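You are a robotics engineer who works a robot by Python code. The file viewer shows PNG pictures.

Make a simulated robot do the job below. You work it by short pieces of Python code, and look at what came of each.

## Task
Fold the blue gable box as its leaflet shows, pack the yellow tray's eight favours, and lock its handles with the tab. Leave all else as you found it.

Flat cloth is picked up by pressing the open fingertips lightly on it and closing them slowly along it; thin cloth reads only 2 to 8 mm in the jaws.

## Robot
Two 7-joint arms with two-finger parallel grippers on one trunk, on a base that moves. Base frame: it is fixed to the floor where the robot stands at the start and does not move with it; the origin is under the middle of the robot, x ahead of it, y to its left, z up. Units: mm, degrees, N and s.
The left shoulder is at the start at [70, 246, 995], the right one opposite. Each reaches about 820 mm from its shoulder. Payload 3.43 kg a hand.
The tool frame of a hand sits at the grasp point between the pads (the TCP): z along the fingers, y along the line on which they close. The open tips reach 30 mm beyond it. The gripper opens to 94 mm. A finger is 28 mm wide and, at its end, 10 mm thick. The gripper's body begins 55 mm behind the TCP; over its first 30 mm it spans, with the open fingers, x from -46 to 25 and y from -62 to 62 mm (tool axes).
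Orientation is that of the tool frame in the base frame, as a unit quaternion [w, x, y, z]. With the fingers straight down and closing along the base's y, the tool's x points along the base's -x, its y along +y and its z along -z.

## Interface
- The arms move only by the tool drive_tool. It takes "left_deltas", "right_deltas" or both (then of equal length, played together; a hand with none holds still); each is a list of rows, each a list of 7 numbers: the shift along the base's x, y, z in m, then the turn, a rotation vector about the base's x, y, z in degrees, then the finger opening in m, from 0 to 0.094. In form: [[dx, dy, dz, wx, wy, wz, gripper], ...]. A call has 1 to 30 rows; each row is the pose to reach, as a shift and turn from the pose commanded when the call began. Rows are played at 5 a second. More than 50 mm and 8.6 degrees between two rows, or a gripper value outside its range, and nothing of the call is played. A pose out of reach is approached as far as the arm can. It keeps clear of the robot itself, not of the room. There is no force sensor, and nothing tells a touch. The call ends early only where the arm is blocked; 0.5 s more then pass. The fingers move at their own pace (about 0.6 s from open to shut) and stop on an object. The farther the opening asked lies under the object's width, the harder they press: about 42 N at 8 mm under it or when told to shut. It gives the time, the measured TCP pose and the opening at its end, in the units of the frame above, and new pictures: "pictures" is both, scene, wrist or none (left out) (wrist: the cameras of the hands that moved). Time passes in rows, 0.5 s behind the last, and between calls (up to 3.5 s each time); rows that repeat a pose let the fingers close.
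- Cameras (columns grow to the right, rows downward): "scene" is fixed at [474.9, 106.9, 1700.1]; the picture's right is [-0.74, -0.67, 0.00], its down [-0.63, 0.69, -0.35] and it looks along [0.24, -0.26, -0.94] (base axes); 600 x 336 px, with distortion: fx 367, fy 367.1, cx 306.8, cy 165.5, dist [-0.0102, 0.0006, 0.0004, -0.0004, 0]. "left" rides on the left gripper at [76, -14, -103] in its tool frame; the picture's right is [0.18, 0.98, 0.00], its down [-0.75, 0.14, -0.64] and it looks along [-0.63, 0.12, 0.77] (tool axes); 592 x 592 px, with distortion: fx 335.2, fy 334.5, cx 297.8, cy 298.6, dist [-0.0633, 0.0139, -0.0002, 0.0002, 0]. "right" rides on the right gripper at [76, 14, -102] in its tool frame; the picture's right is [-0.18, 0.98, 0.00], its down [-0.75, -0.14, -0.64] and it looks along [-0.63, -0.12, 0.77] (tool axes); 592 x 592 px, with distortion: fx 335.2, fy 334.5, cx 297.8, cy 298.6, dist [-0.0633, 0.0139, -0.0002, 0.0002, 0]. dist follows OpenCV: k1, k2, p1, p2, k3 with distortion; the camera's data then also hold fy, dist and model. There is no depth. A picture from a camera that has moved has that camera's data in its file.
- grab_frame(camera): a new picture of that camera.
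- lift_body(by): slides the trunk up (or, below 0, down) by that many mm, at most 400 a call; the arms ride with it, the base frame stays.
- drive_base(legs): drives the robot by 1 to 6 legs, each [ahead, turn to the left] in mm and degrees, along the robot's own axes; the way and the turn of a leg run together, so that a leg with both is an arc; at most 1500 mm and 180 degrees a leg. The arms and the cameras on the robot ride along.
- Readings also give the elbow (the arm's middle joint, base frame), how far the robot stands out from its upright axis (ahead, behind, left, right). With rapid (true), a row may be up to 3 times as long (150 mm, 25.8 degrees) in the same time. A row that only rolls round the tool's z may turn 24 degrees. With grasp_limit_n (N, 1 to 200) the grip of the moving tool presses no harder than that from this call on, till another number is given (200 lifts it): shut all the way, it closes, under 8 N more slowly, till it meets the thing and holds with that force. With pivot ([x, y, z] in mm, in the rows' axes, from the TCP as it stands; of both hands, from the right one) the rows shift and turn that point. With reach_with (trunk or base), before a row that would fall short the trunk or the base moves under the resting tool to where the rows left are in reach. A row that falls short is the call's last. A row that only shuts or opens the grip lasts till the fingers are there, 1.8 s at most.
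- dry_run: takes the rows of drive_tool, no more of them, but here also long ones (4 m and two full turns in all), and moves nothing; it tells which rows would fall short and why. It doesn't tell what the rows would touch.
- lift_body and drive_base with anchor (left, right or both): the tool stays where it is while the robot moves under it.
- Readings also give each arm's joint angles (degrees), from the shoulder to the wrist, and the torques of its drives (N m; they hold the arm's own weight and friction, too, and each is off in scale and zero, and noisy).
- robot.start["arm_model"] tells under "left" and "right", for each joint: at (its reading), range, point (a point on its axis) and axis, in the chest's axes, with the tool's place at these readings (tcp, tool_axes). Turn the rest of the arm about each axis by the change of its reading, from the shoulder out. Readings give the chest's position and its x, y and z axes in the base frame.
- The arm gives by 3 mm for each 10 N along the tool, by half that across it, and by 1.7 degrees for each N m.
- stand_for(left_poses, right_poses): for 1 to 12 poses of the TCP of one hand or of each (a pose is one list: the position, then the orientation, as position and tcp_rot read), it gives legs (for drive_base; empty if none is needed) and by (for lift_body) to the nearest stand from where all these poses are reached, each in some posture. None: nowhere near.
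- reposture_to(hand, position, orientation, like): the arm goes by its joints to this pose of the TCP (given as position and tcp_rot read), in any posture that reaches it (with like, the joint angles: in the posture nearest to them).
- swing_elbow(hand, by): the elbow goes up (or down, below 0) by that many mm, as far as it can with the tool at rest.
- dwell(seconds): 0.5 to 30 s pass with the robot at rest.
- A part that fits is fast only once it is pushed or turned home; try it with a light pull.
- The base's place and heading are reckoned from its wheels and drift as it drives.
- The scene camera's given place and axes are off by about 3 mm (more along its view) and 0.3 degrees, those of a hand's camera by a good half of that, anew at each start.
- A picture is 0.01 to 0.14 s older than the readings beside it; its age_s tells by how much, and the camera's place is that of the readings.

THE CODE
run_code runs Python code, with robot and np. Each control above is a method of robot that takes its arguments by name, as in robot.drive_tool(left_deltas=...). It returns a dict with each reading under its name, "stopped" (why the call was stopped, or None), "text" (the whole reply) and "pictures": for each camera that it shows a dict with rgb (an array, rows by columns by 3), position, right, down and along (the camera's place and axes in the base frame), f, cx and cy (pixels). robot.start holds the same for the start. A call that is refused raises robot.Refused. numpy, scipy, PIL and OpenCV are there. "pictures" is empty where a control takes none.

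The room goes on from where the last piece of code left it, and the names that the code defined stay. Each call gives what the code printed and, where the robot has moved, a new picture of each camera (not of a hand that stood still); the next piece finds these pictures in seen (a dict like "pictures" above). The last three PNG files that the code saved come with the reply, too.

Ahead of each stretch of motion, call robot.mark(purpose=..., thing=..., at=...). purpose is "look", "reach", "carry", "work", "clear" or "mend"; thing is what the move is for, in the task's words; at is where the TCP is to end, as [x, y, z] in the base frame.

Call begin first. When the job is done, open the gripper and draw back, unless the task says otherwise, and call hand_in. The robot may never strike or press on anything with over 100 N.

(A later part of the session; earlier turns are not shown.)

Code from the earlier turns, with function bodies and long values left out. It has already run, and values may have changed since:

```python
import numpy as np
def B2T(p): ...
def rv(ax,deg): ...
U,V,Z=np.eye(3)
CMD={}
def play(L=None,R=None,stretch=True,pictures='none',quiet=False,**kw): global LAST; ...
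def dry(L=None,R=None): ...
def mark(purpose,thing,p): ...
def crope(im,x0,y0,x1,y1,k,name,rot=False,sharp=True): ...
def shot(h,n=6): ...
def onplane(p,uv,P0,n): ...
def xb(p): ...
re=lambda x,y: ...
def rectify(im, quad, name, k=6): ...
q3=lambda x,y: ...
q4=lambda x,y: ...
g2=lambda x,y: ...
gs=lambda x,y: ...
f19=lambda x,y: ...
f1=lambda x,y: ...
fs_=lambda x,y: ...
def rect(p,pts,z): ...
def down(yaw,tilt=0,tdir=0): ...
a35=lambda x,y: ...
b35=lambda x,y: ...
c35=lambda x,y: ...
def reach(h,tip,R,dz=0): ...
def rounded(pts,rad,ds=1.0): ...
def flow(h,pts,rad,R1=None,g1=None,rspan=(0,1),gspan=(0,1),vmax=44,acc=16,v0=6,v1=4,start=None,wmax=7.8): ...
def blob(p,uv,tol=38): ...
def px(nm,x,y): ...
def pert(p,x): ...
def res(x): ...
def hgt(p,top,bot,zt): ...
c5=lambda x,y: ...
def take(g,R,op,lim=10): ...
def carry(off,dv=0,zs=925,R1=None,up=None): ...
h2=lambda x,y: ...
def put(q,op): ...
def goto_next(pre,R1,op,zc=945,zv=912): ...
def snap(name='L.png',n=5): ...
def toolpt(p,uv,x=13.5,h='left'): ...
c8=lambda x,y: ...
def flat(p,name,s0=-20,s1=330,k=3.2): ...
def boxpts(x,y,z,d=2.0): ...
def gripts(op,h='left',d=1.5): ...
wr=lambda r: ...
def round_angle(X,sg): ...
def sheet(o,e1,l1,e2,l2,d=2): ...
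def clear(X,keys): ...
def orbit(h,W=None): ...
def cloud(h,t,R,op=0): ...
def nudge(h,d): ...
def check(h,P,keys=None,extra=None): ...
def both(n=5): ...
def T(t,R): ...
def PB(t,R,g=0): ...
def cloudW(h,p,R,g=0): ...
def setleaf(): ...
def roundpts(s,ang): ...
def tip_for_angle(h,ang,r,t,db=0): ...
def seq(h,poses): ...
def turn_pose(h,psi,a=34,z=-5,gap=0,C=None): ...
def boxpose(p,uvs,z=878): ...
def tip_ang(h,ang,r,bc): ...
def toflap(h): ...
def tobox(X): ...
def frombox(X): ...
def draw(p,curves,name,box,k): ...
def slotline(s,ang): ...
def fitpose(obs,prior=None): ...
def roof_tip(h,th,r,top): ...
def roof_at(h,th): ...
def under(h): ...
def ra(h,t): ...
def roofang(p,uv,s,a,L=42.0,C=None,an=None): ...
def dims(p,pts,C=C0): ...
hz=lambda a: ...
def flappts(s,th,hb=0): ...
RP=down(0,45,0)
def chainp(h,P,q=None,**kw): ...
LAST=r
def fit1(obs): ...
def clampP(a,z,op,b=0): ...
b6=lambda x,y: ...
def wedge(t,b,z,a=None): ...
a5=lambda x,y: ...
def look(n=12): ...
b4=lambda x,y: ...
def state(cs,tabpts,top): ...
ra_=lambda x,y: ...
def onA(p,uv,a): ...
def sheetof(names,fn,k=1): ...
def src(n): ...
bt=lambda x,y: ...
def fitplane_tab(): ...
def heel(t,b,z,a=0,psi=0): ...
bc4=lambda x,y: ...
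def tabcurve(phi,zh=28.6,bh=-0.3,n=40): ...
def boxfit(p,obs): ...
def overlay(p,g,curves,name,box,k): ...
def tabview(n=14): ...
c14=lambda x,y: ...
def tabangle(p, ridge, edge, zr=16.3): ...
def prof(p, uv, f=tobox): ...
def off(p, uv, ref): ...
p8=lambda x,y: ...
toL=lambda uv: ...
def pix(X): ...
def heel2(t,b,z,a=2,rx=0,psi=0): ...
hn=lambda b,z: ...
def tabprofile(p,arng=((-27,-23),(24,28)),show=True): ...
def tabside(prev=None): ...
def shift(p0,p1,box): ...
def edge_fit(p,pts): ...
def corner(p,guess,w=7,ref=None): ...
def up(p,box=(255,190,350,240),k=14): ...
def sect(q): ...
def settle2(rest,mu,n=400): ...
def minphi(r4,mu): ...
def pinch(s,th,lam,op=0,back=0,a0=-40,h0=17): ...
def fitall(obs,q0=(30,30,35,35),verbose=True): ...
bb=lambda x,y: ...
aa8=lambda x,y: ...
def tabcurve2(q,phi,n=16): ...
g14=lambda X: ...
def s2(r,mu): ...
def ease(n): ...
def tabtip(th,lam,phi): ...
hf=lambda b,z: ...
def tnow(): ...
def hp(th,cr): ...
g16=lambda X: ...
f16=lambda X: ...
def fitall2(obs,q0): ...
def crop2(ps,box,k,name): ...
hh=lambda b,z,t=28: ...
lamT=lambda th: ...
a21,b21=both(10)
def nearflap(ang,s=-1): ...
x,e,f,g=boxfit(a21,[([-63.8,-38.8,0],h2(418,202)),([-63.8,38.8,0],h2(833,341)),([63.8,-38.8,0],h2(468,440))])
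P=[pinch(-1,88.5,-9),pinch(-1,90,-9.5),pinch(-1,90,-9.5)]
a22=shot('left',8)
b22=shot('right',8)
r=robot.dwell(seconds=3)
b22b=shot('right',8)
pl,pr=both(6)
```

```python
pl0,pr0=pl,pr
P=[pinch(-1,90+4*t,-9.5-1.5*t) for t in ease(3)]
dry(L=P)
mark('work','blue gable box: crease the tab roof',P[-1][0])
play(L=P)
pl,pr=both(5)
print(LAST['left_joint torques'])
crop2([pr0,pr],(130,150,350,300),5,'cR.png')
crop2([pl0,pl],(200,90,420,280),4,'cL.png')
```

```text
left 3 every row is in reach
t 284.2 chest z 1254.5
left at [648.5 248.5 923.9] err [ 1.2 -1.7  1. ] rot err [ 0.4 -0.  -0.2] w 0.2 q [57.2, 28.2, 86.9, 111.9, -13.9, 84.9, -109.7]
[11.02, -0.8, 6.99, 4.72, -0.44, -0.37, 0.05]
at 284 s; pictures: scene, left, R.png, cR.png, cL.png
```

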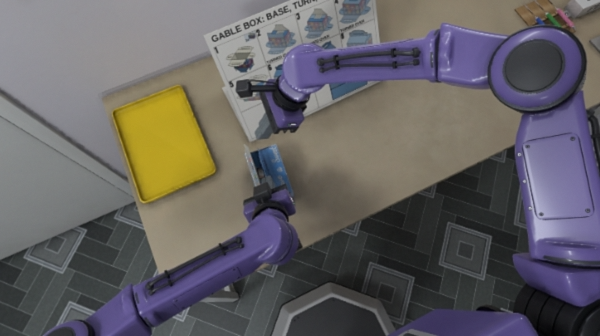

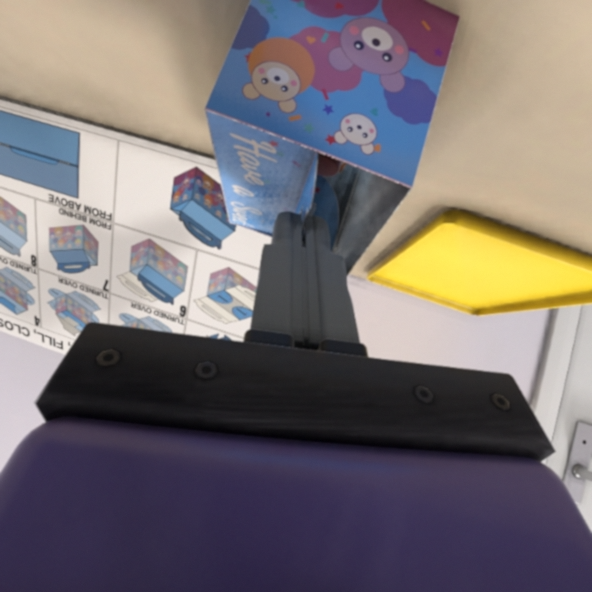

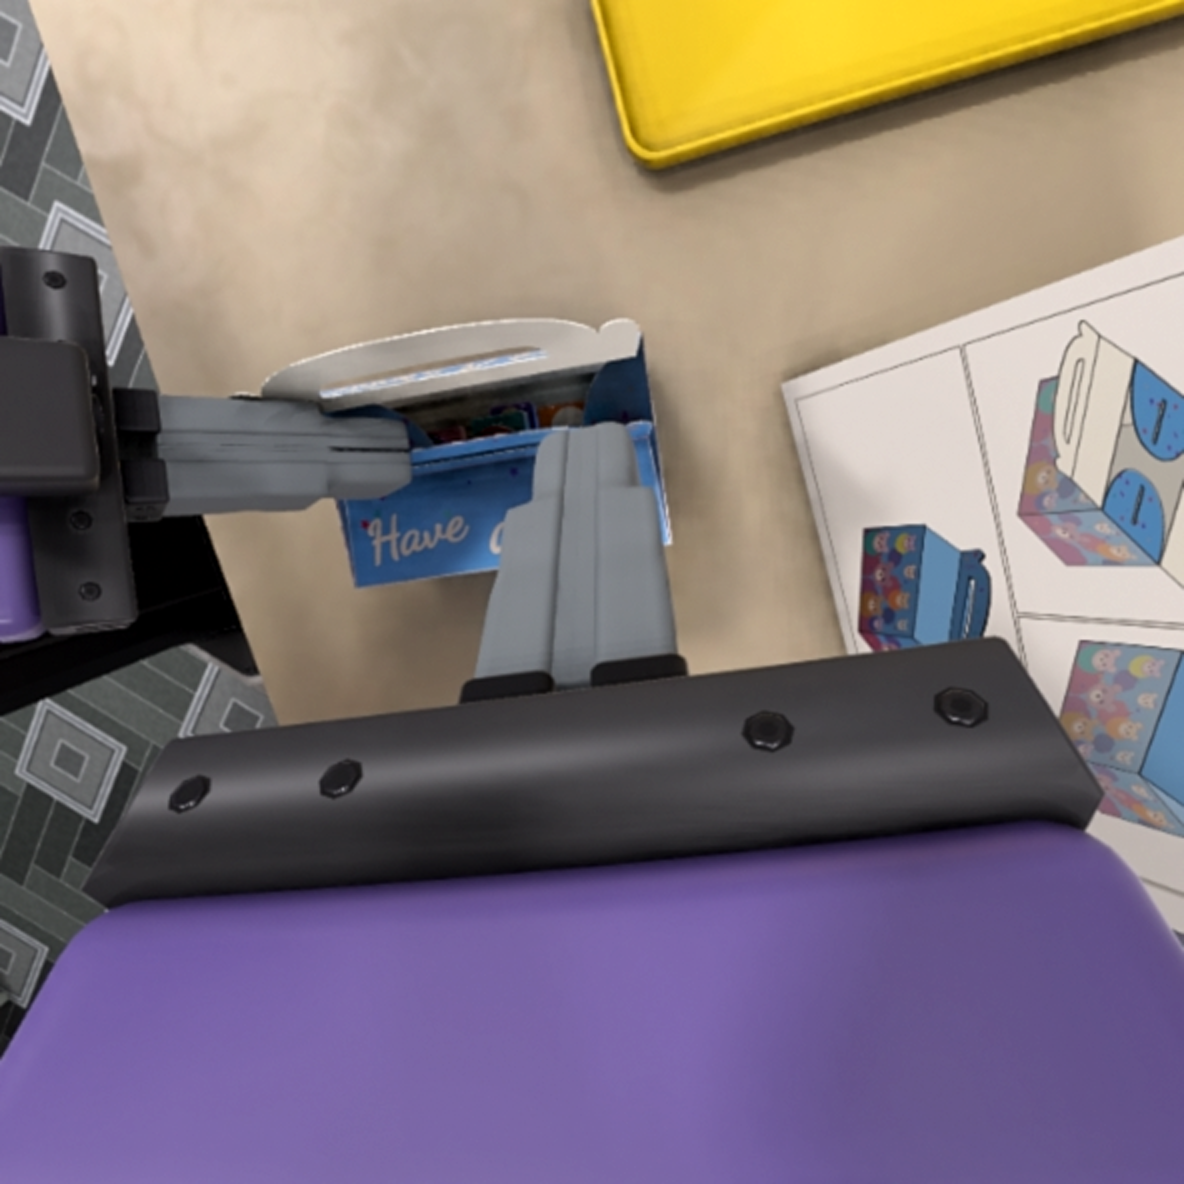

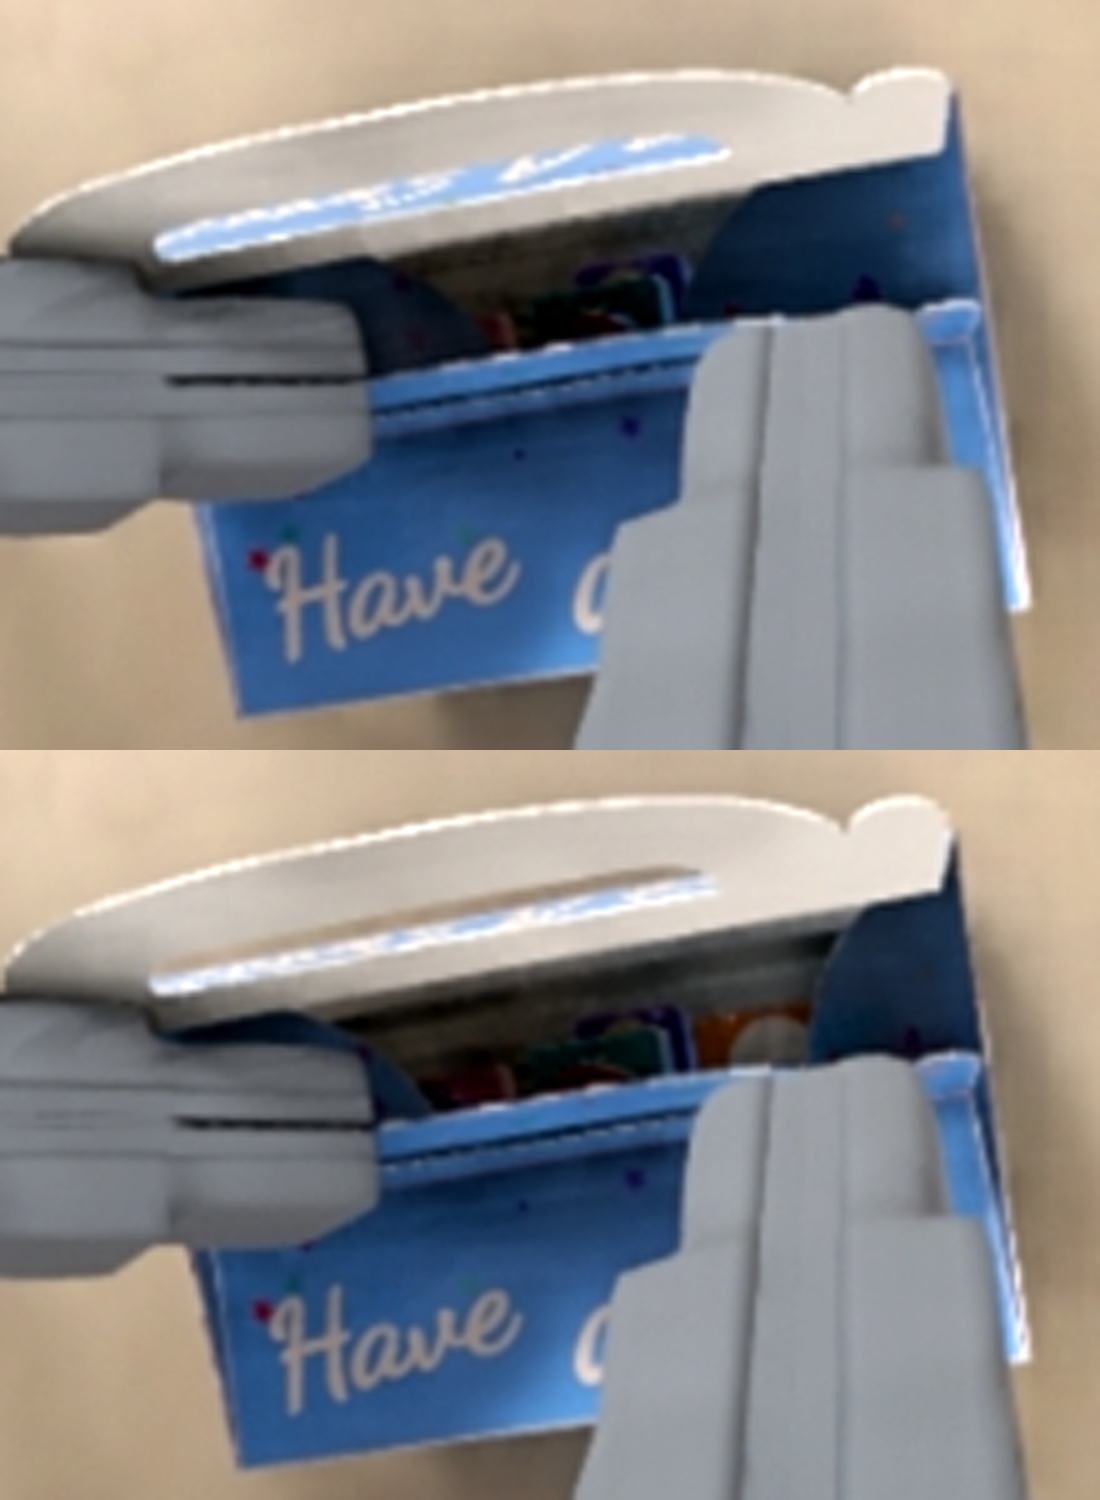

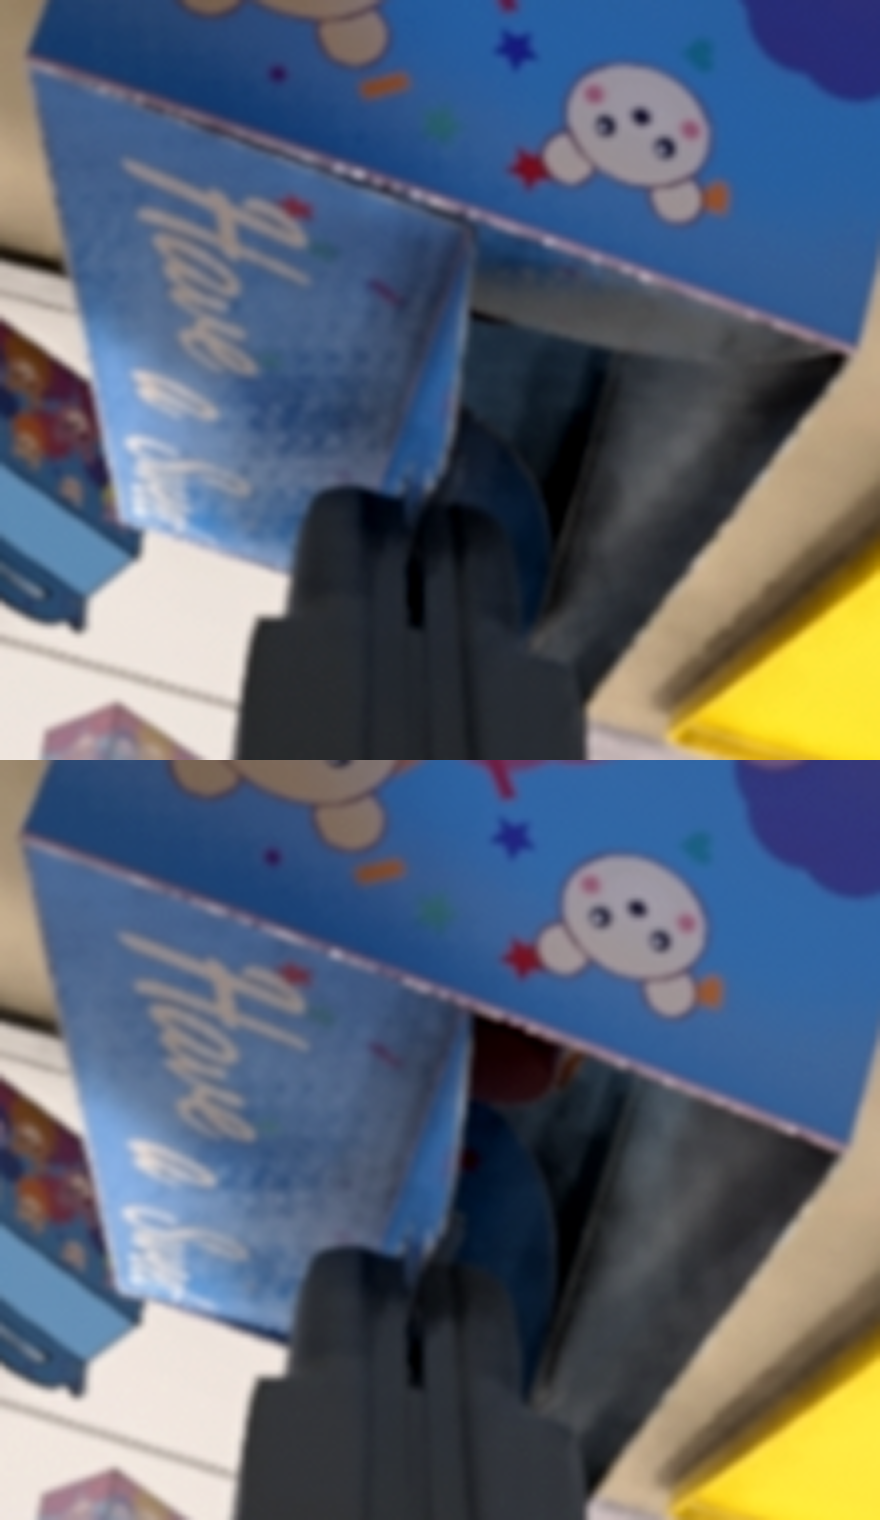

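```python
g=lambda X:frombox(X)
cur=[(nearflap(a_,1),c) for a_,c in ((105,(255,255,0)),(120,(0,255,0)),(135,(255,0,0)),(150,(255,0,255)))]+[(nearflap(a_,-1),c) for a_,c in ((105,(255,255,0)),(120,(0,255,0)),(135,(255,0,0)),(150,(255,0,255)))]
rim=np.array([[a_,b_,0] for a_ in (-63.6,63.6) for b_ in np.arange(-38.75,39,3.875)]+[[a_,-38.75,0] for a_ in np.arange(-63.6,64,6.36)])
overlay(pr,g,cur+[(rim,(255,255,255))],'o1.png',(160,170,345,300),7)
overlay(pr0,g,cur+[(rim,(255,255,255))],'o0.png',(160,170,345,300),7)
```

```text
at 284 s; pictures: o1.png, o0.png
```

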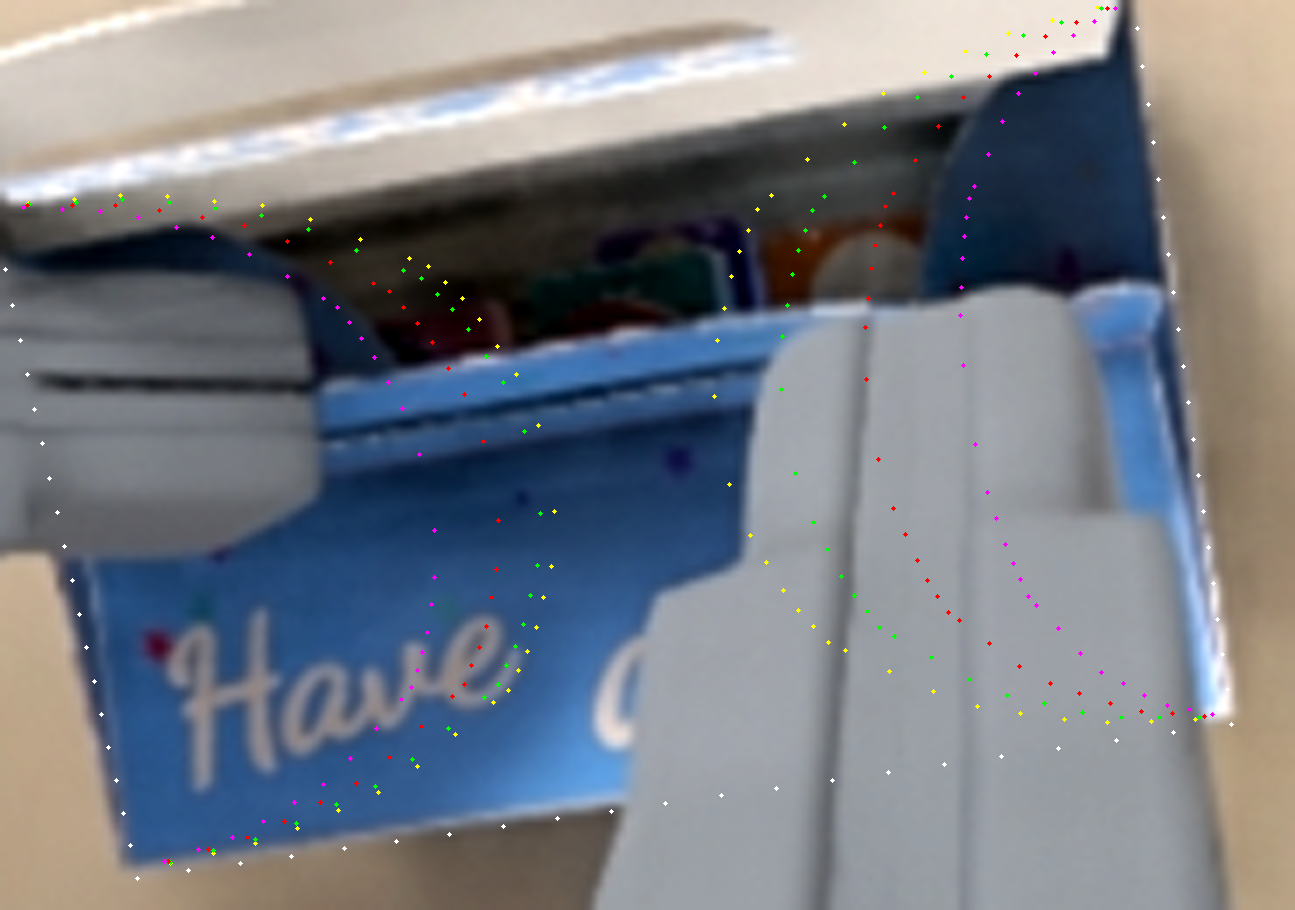

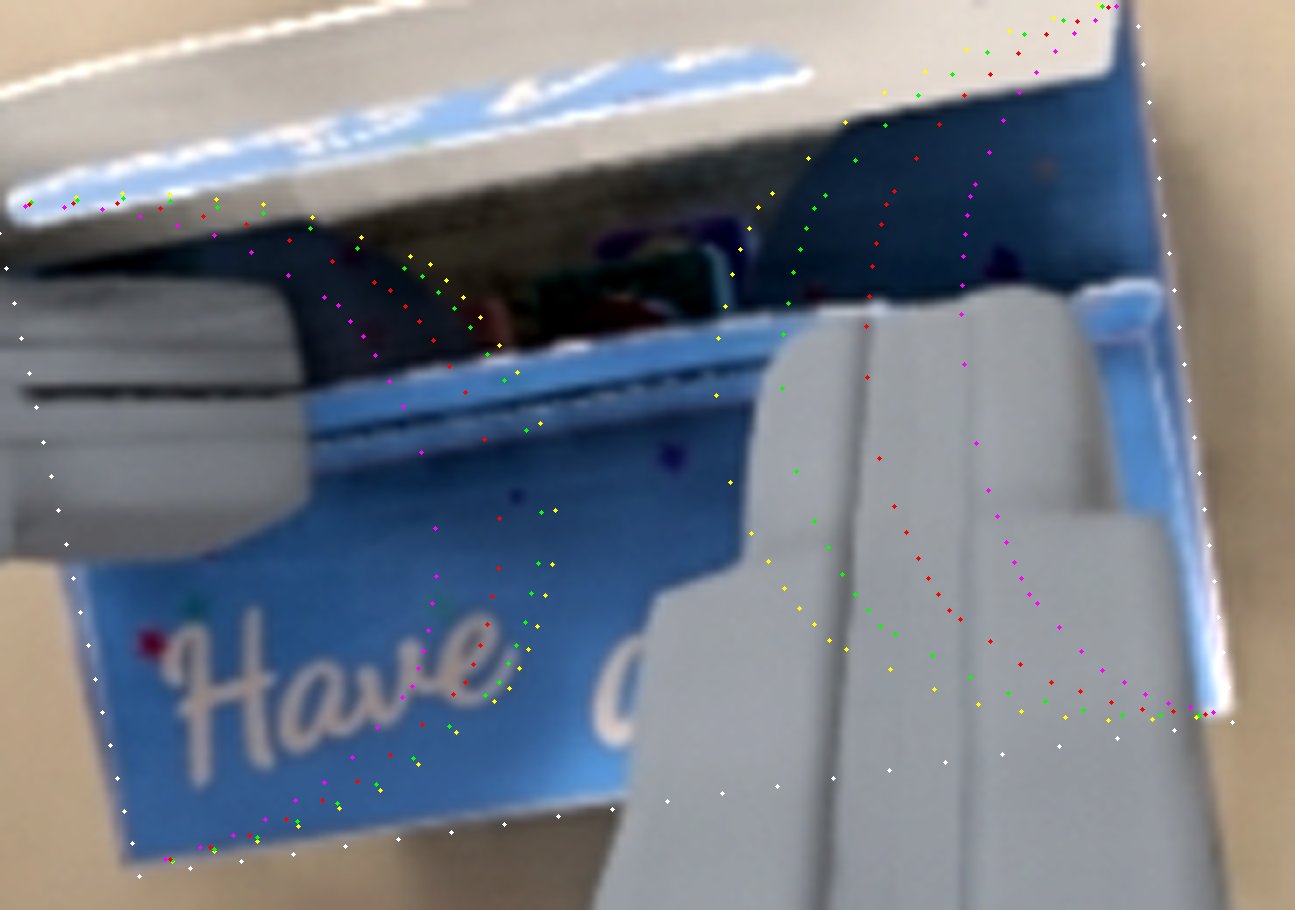

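```python
P=[pinch(-1,94-1.8*t,-11+0.5*t) for t in ease(2)]
mark('work','blue gable box: hold the tab roof crease so that it sets',P[-1][0])
play(L=P)
LAST=robot.dwell(seconds=20)
pl,pr=both(5)
overlay(pr,g,cur+[(rim,(255,255,255))],'o1.png',(160,170,345,300),7)
print(LAST['time_s'])
```

```text
t 285.0 chest z 1254.5
left at [648.5 248.5 924.1] err [ 1.3 -1.3 -0.1] rot err [-0.1  0.  -0.1] w 0.2 q [57.2, 28.3, 86.9, 111.9, -13.8, 84.9, -109.7]
305.1
at 305 s; pictures: scene, L.png, R.png, o1.png
```

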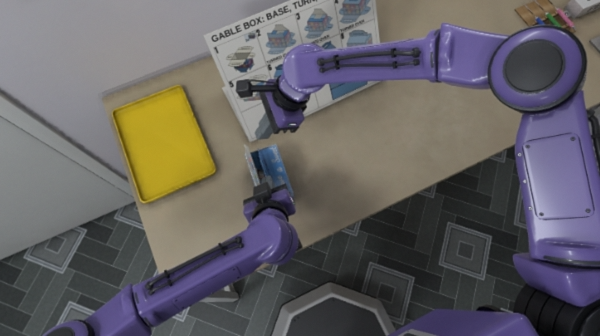

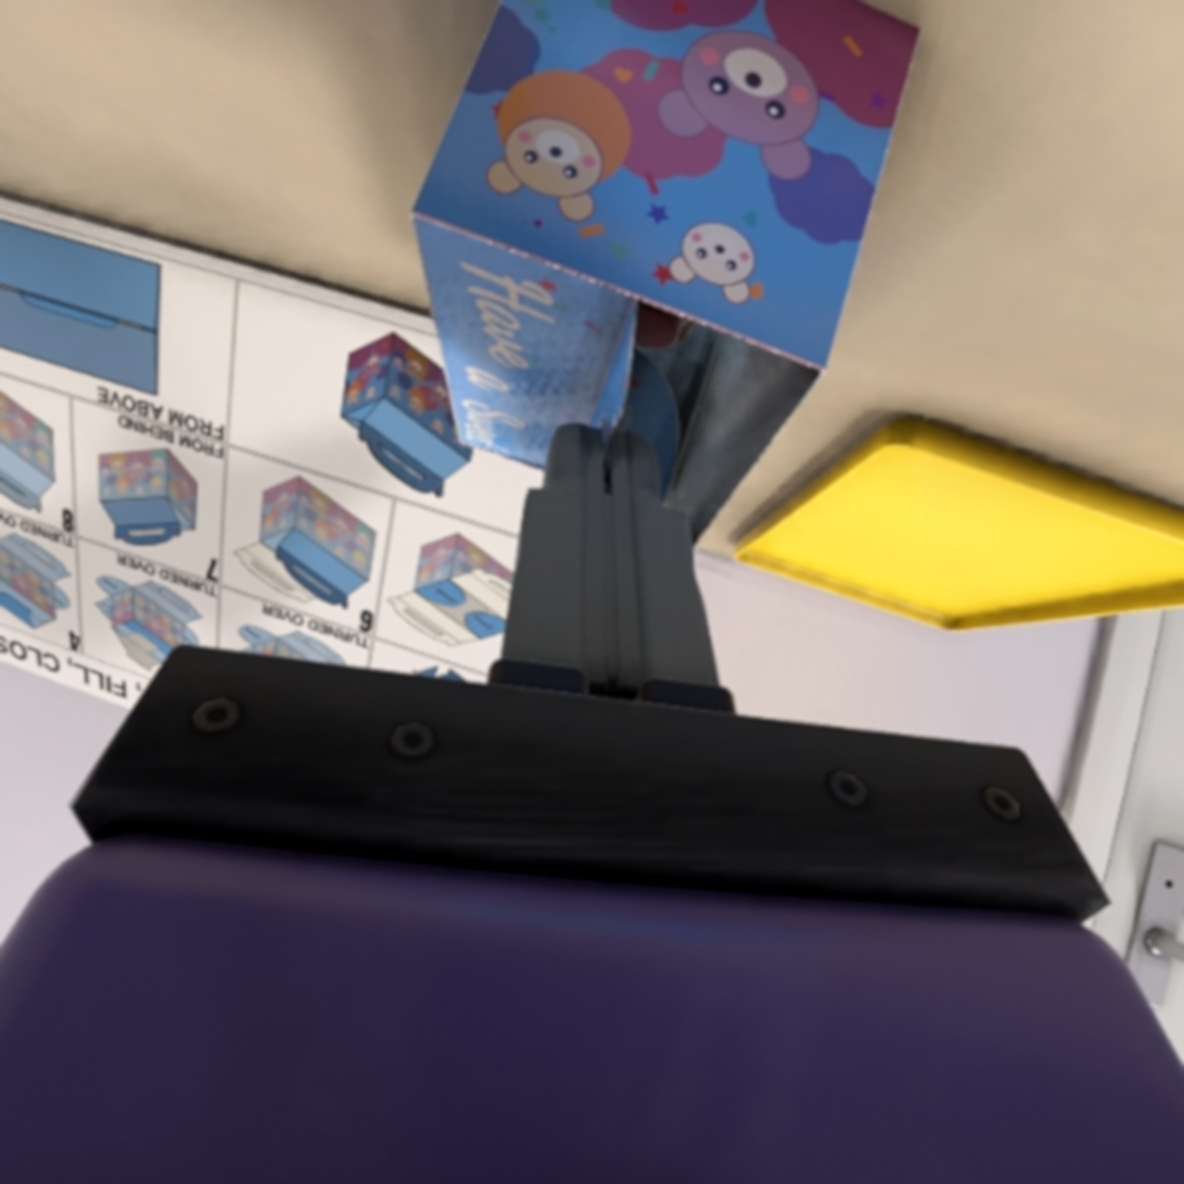

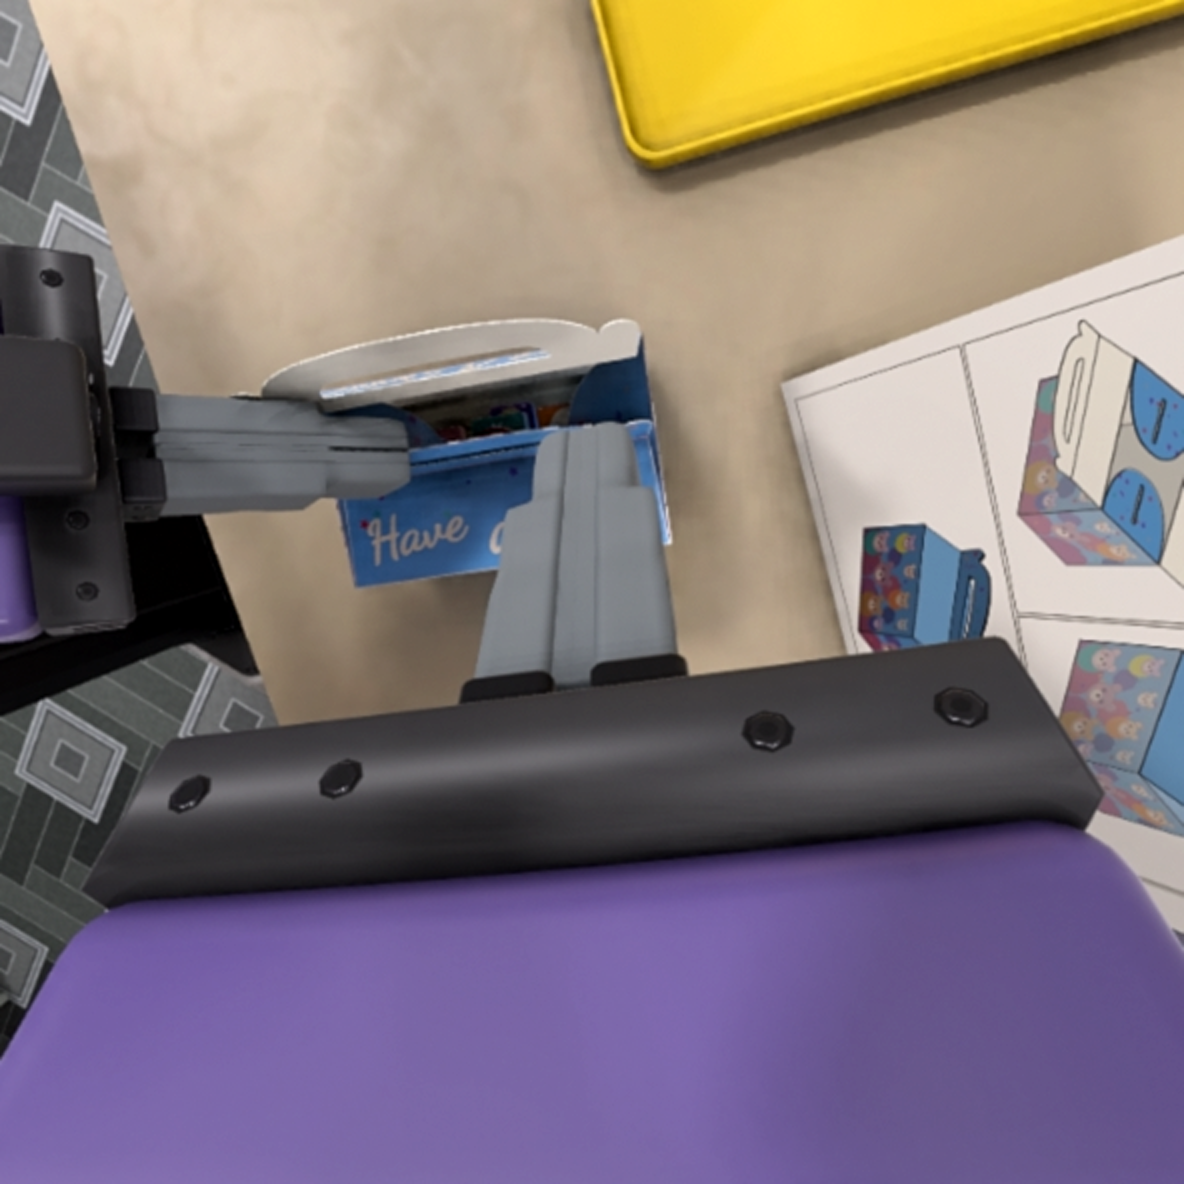

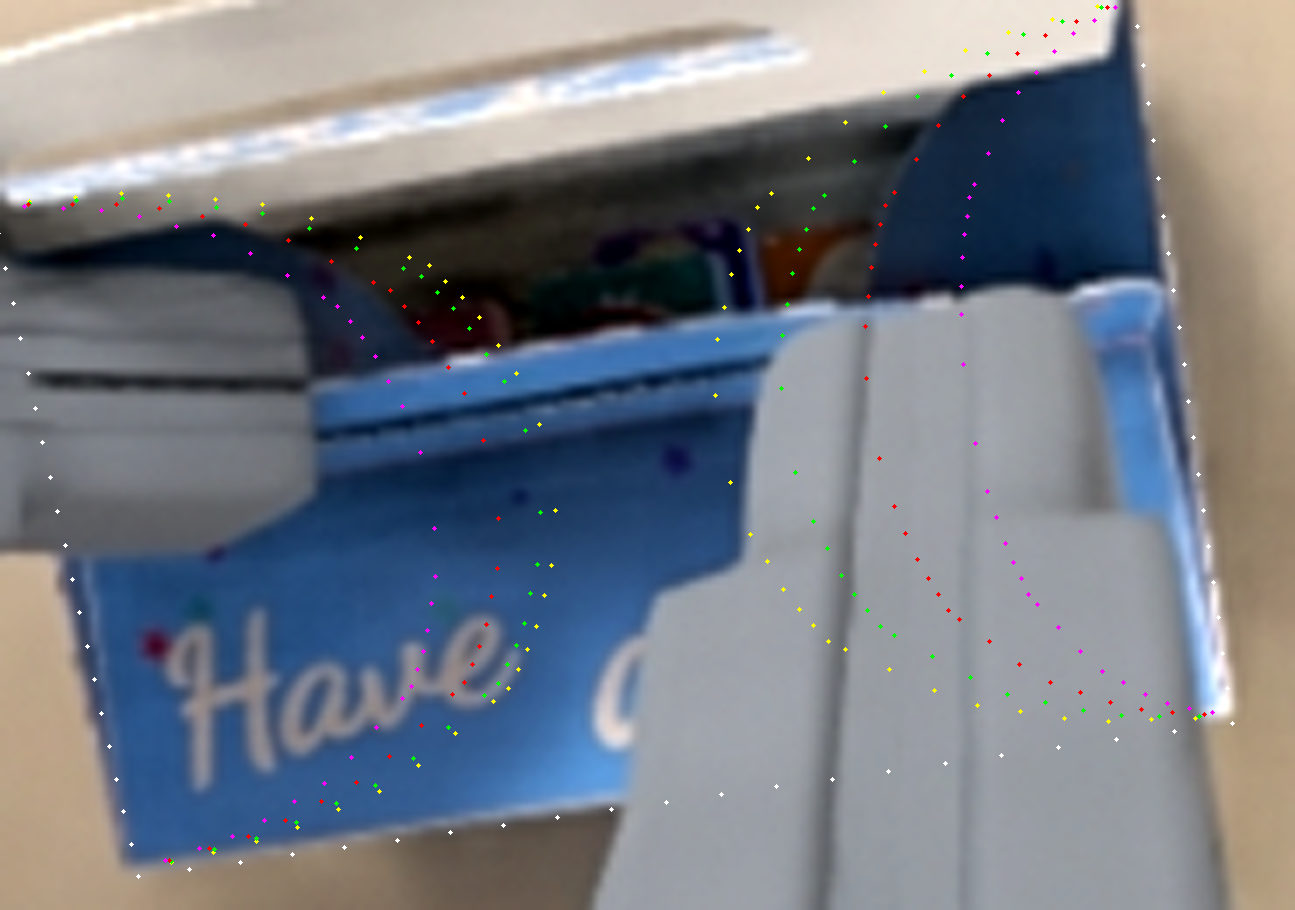

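```python
P=[pinch(-1,92.2+(55-92.2)*t,-10.5+(2+10.5)*t) for t in ease(5)]+[pinch(-1,55,2,op=18)]
dry(L=P)
mark('work','blue gable box: let the tab roof come up',P[-1][0])
play(L=P)
pl,pr=both(5)
crope(pl['rgb'],200,70,430,270,5,'cL.png')
crope(pr['rgb'],130,150,350,300,6,'cR.png')
```

```text
left 6 every row is in reach
t 306.5 chest z 1256.0
left at [646.8 231.4 951.5] err [ 1.3 -0.5  0.8] rot err [ 0.1 -0.1 -0.3] w 17.9 q [65.9, 19.2, 82.4, 109.0, -13.7, 102.0, -120.6]
at 307 s; pictures: scene, left, R.png, cL.png, cR.png
```

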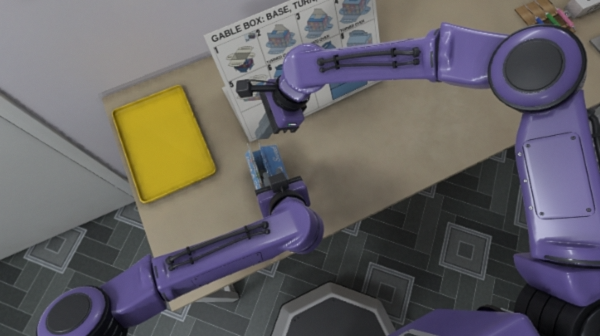

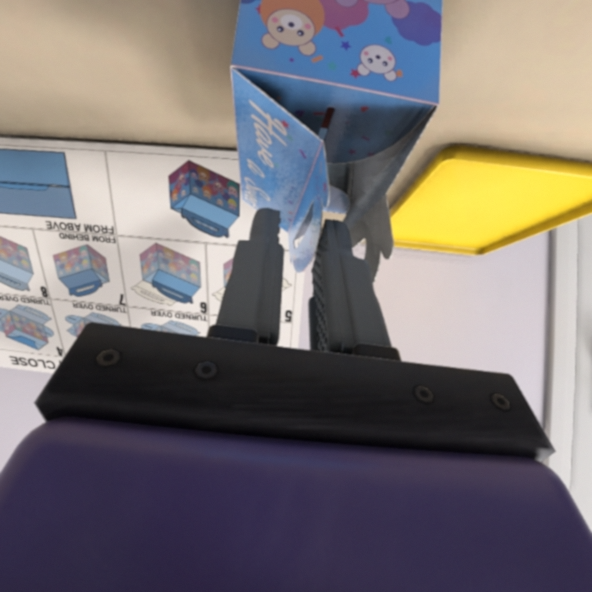

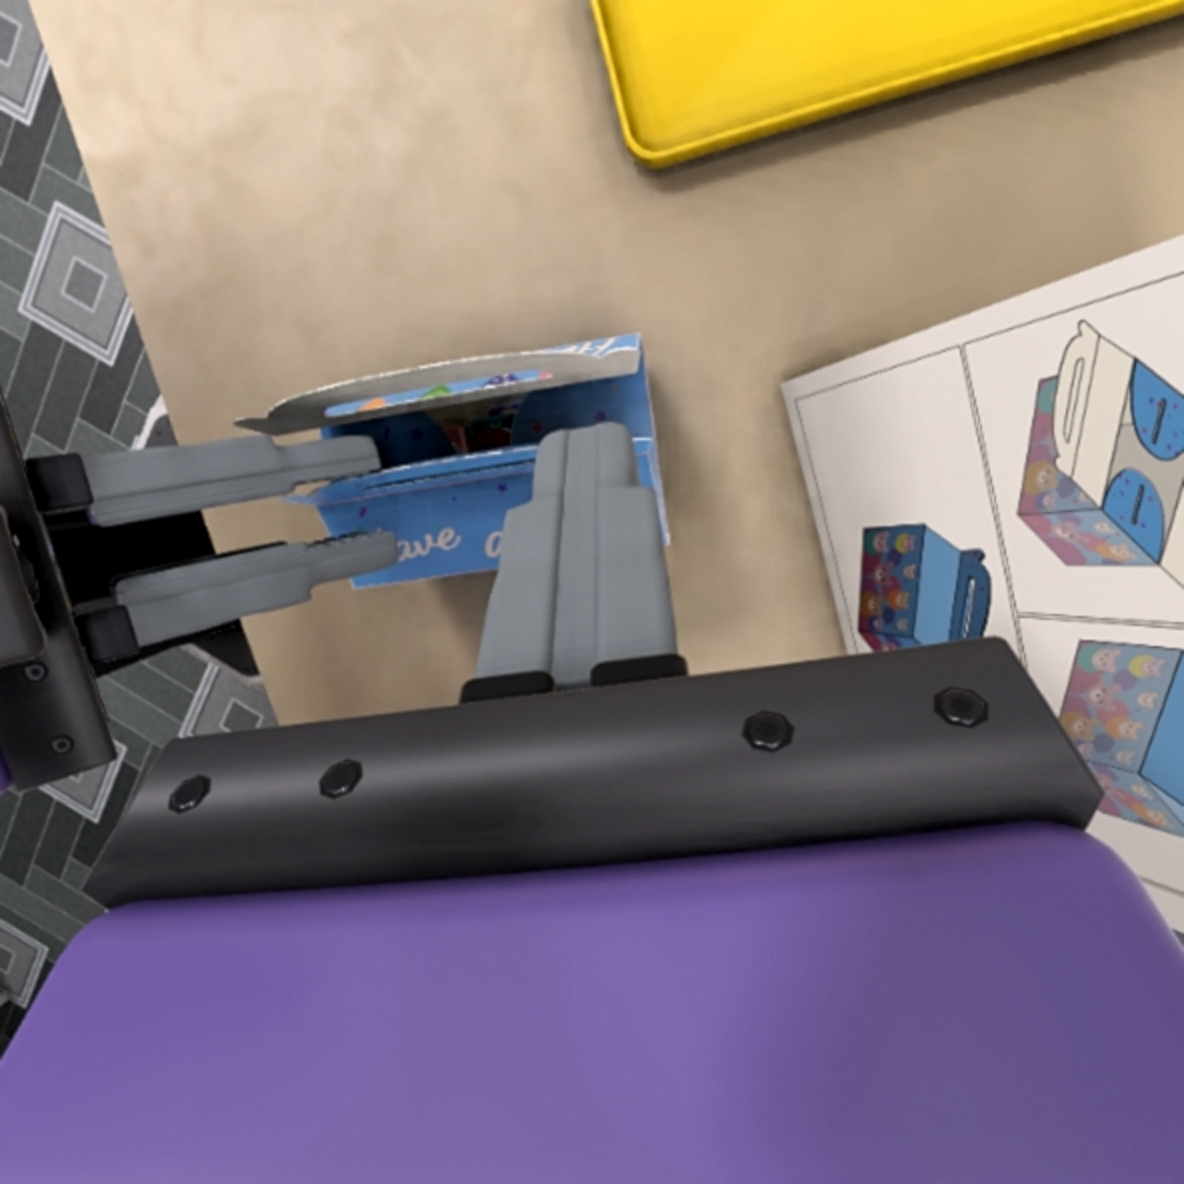

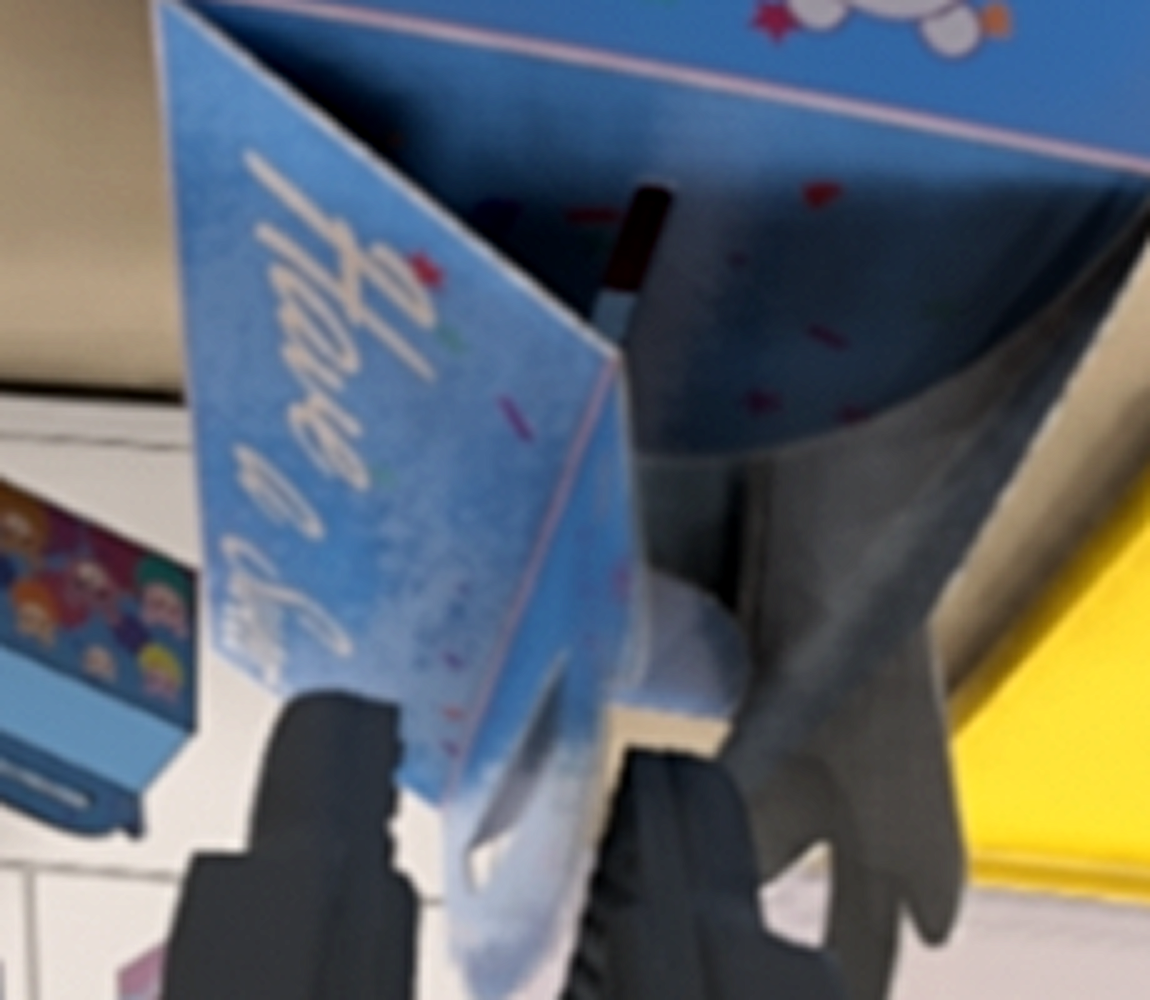

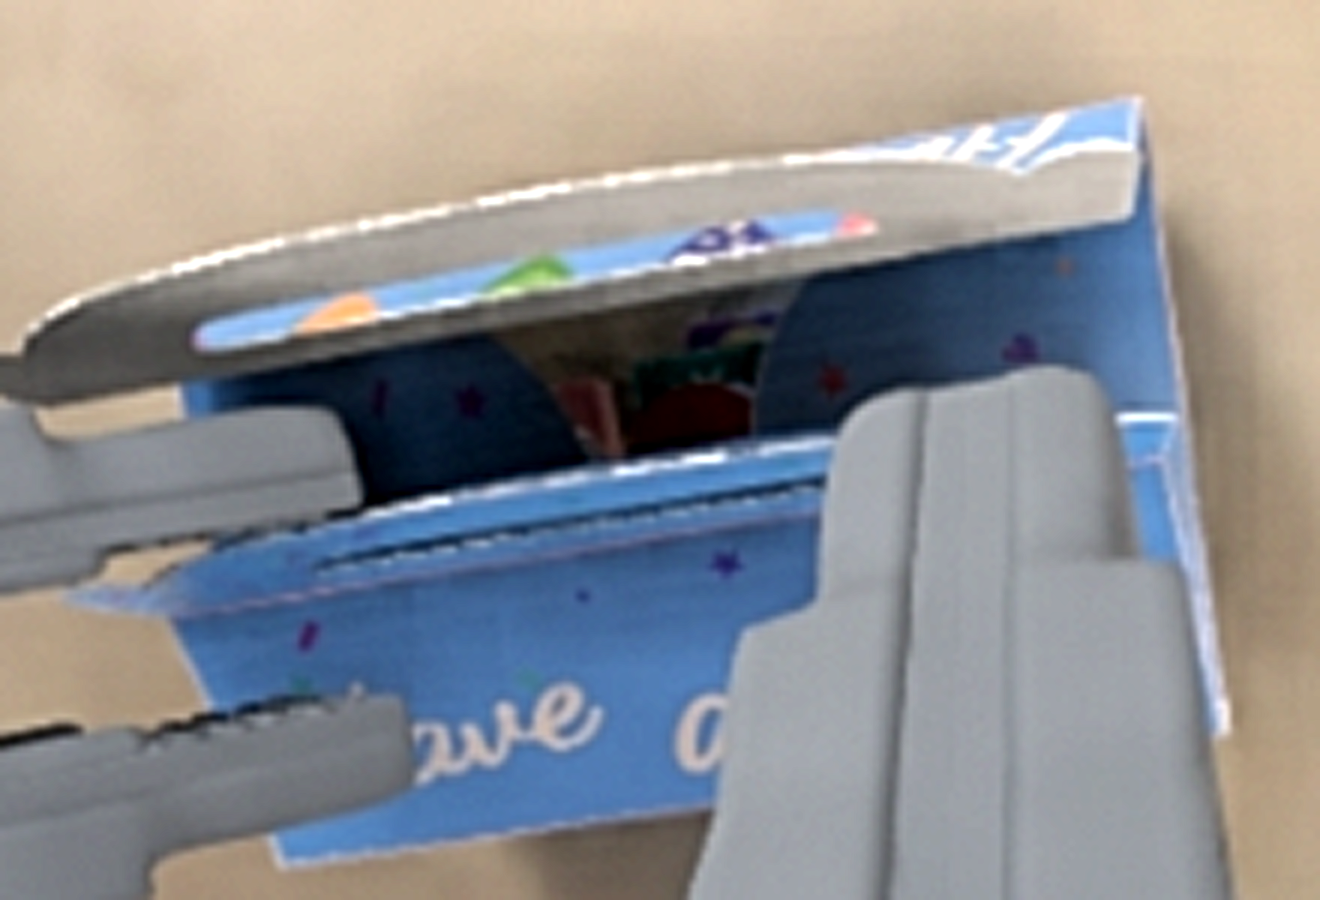

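```python
crope(pl['rgb'],220,55,450,160,6,'cL.png')
cl=lambda x,y,x0=200,y0=70,k=5:(x0+(x+.5)/k-.5,y0+(y+.5)/k-.5)
cr=lambda x,y:cl(x,y,130,150,6)
obs=[(pl,('h',-1,-60.7,0),cl(618,352)),(pl,('box',-63.6,-38.75,0),(231.8,66.8)),(pl,('box',-63.6,38.75,0),(438,104)),(pl,('box',63.6,-38.75,0),cl(214,648)),
(pl,('h',1,-60.7,0),cl(928,622)),(pl,('h',1,-51.6,18.9),cl(900,900)),
(pr,('box',-63.6,-38.75,0),cr(278,868)),(pr,('box',63.6,-38.75,0),cr(1228,732)),(pr,('box',63.6,38.75,0),cr(1142,96)),(pr,('h',-1,60.7,0),cr(1163,456)),(pr,('h',1,60.7,0),cr(1132,217)),(pr,('h',1,51.6,18.9),cr(1022,172)),(pr,('h',-1,-51.6,18.9),cr(148,591))]
x=fitall2(obs,np.array([60,32,55,38.]))
cur2=[(nearflap(a_,1),c) for a_,c in ((80,(255,255,0)),(90,(0,255,0)),(100,(255,0,0)),(110,(255,0,255)))]+[(nearflap(a_,-1),c) for a_,c in ((80,(255,255,0)),(90,(0,255,0)),(100,(255,0,0)),(110,(255,0,255)))]
gg=lambda X:x[:3]+rv(Z,x[3]).apply(X)
overlay(pl,gg,cur2,'o1.png',(220,55,450,230),6)
```

```text
box [697.  233.4 880.1  -5.6] roll,pitch [ 0.2 -0.3] roofs [59.  24.8] creases [52.6 33.7] sd [0.4 0.3 1.8 1.1 0.3 0.2] cams [0.1, -0.1, 1.0, -0.0, 0.0, -0.1, -0.1, 0.1, -1.1, -0.1, -0.2, 0.1] max 2.4
at 307 s; pictures: cL.png, o1.png
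```

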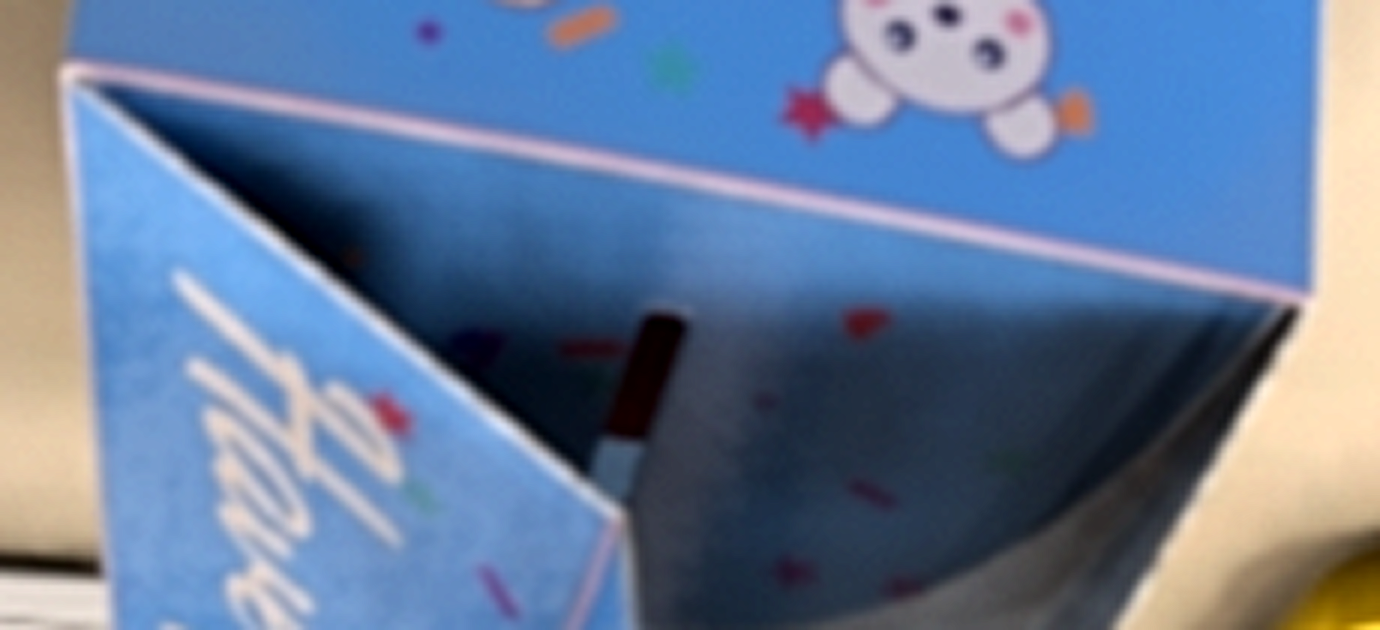

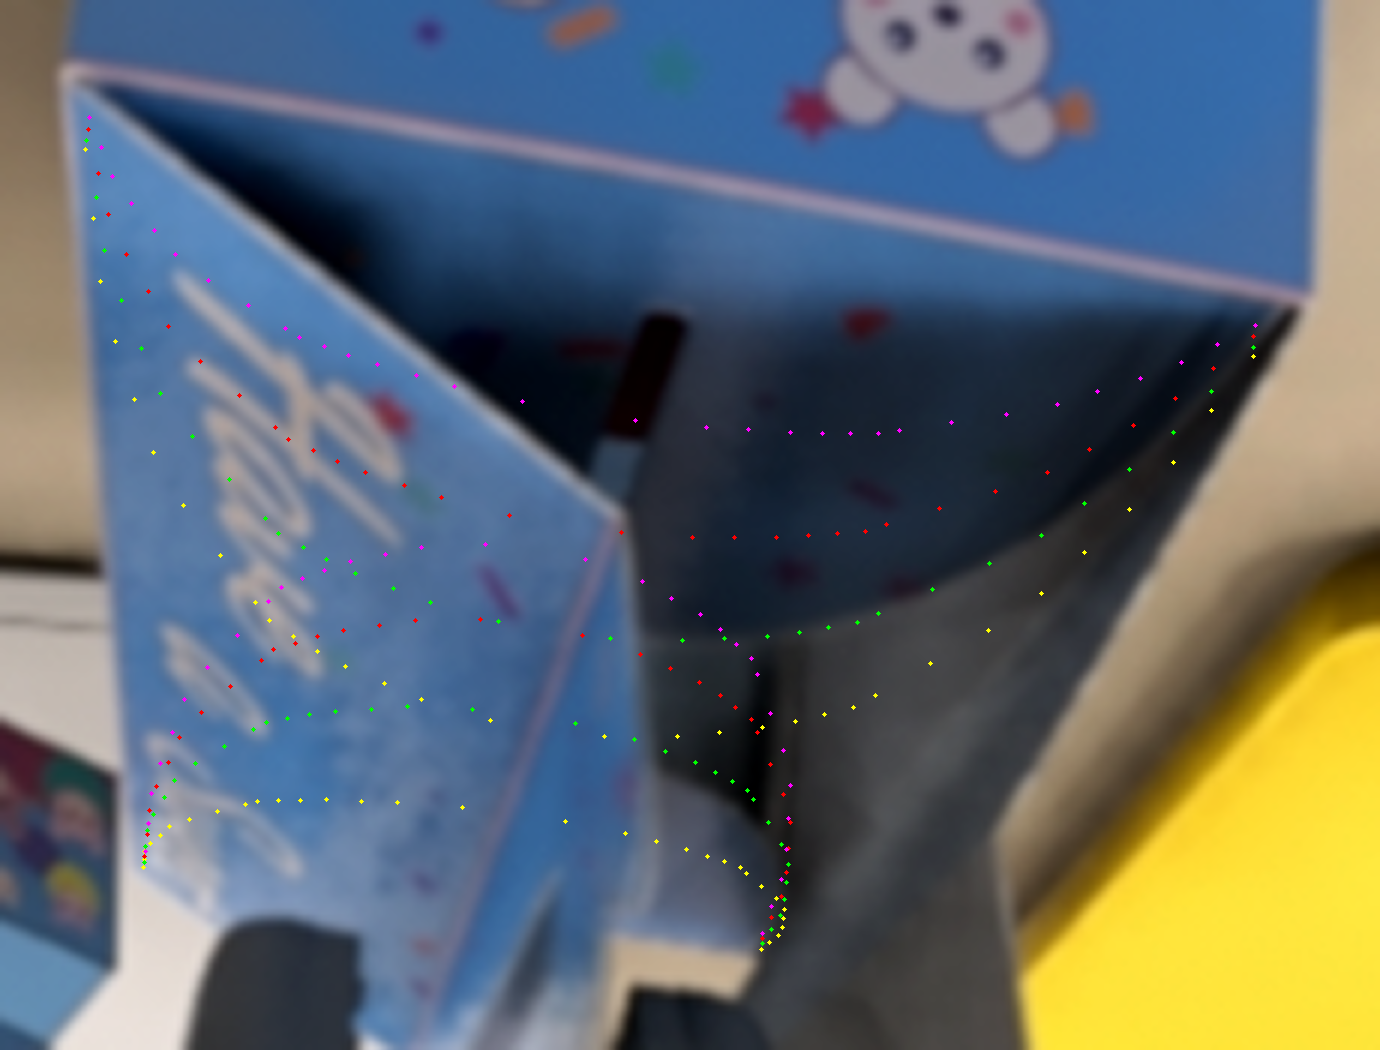

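```python
print(RP.as_matrix().round(3))
```

```text
[[-0.7  0.   0.7]
 [ 0.   1.   0. ]
 [-0.7  0.  -0.7]]
at 307 s; pictures: none, as the robot has not moved
```

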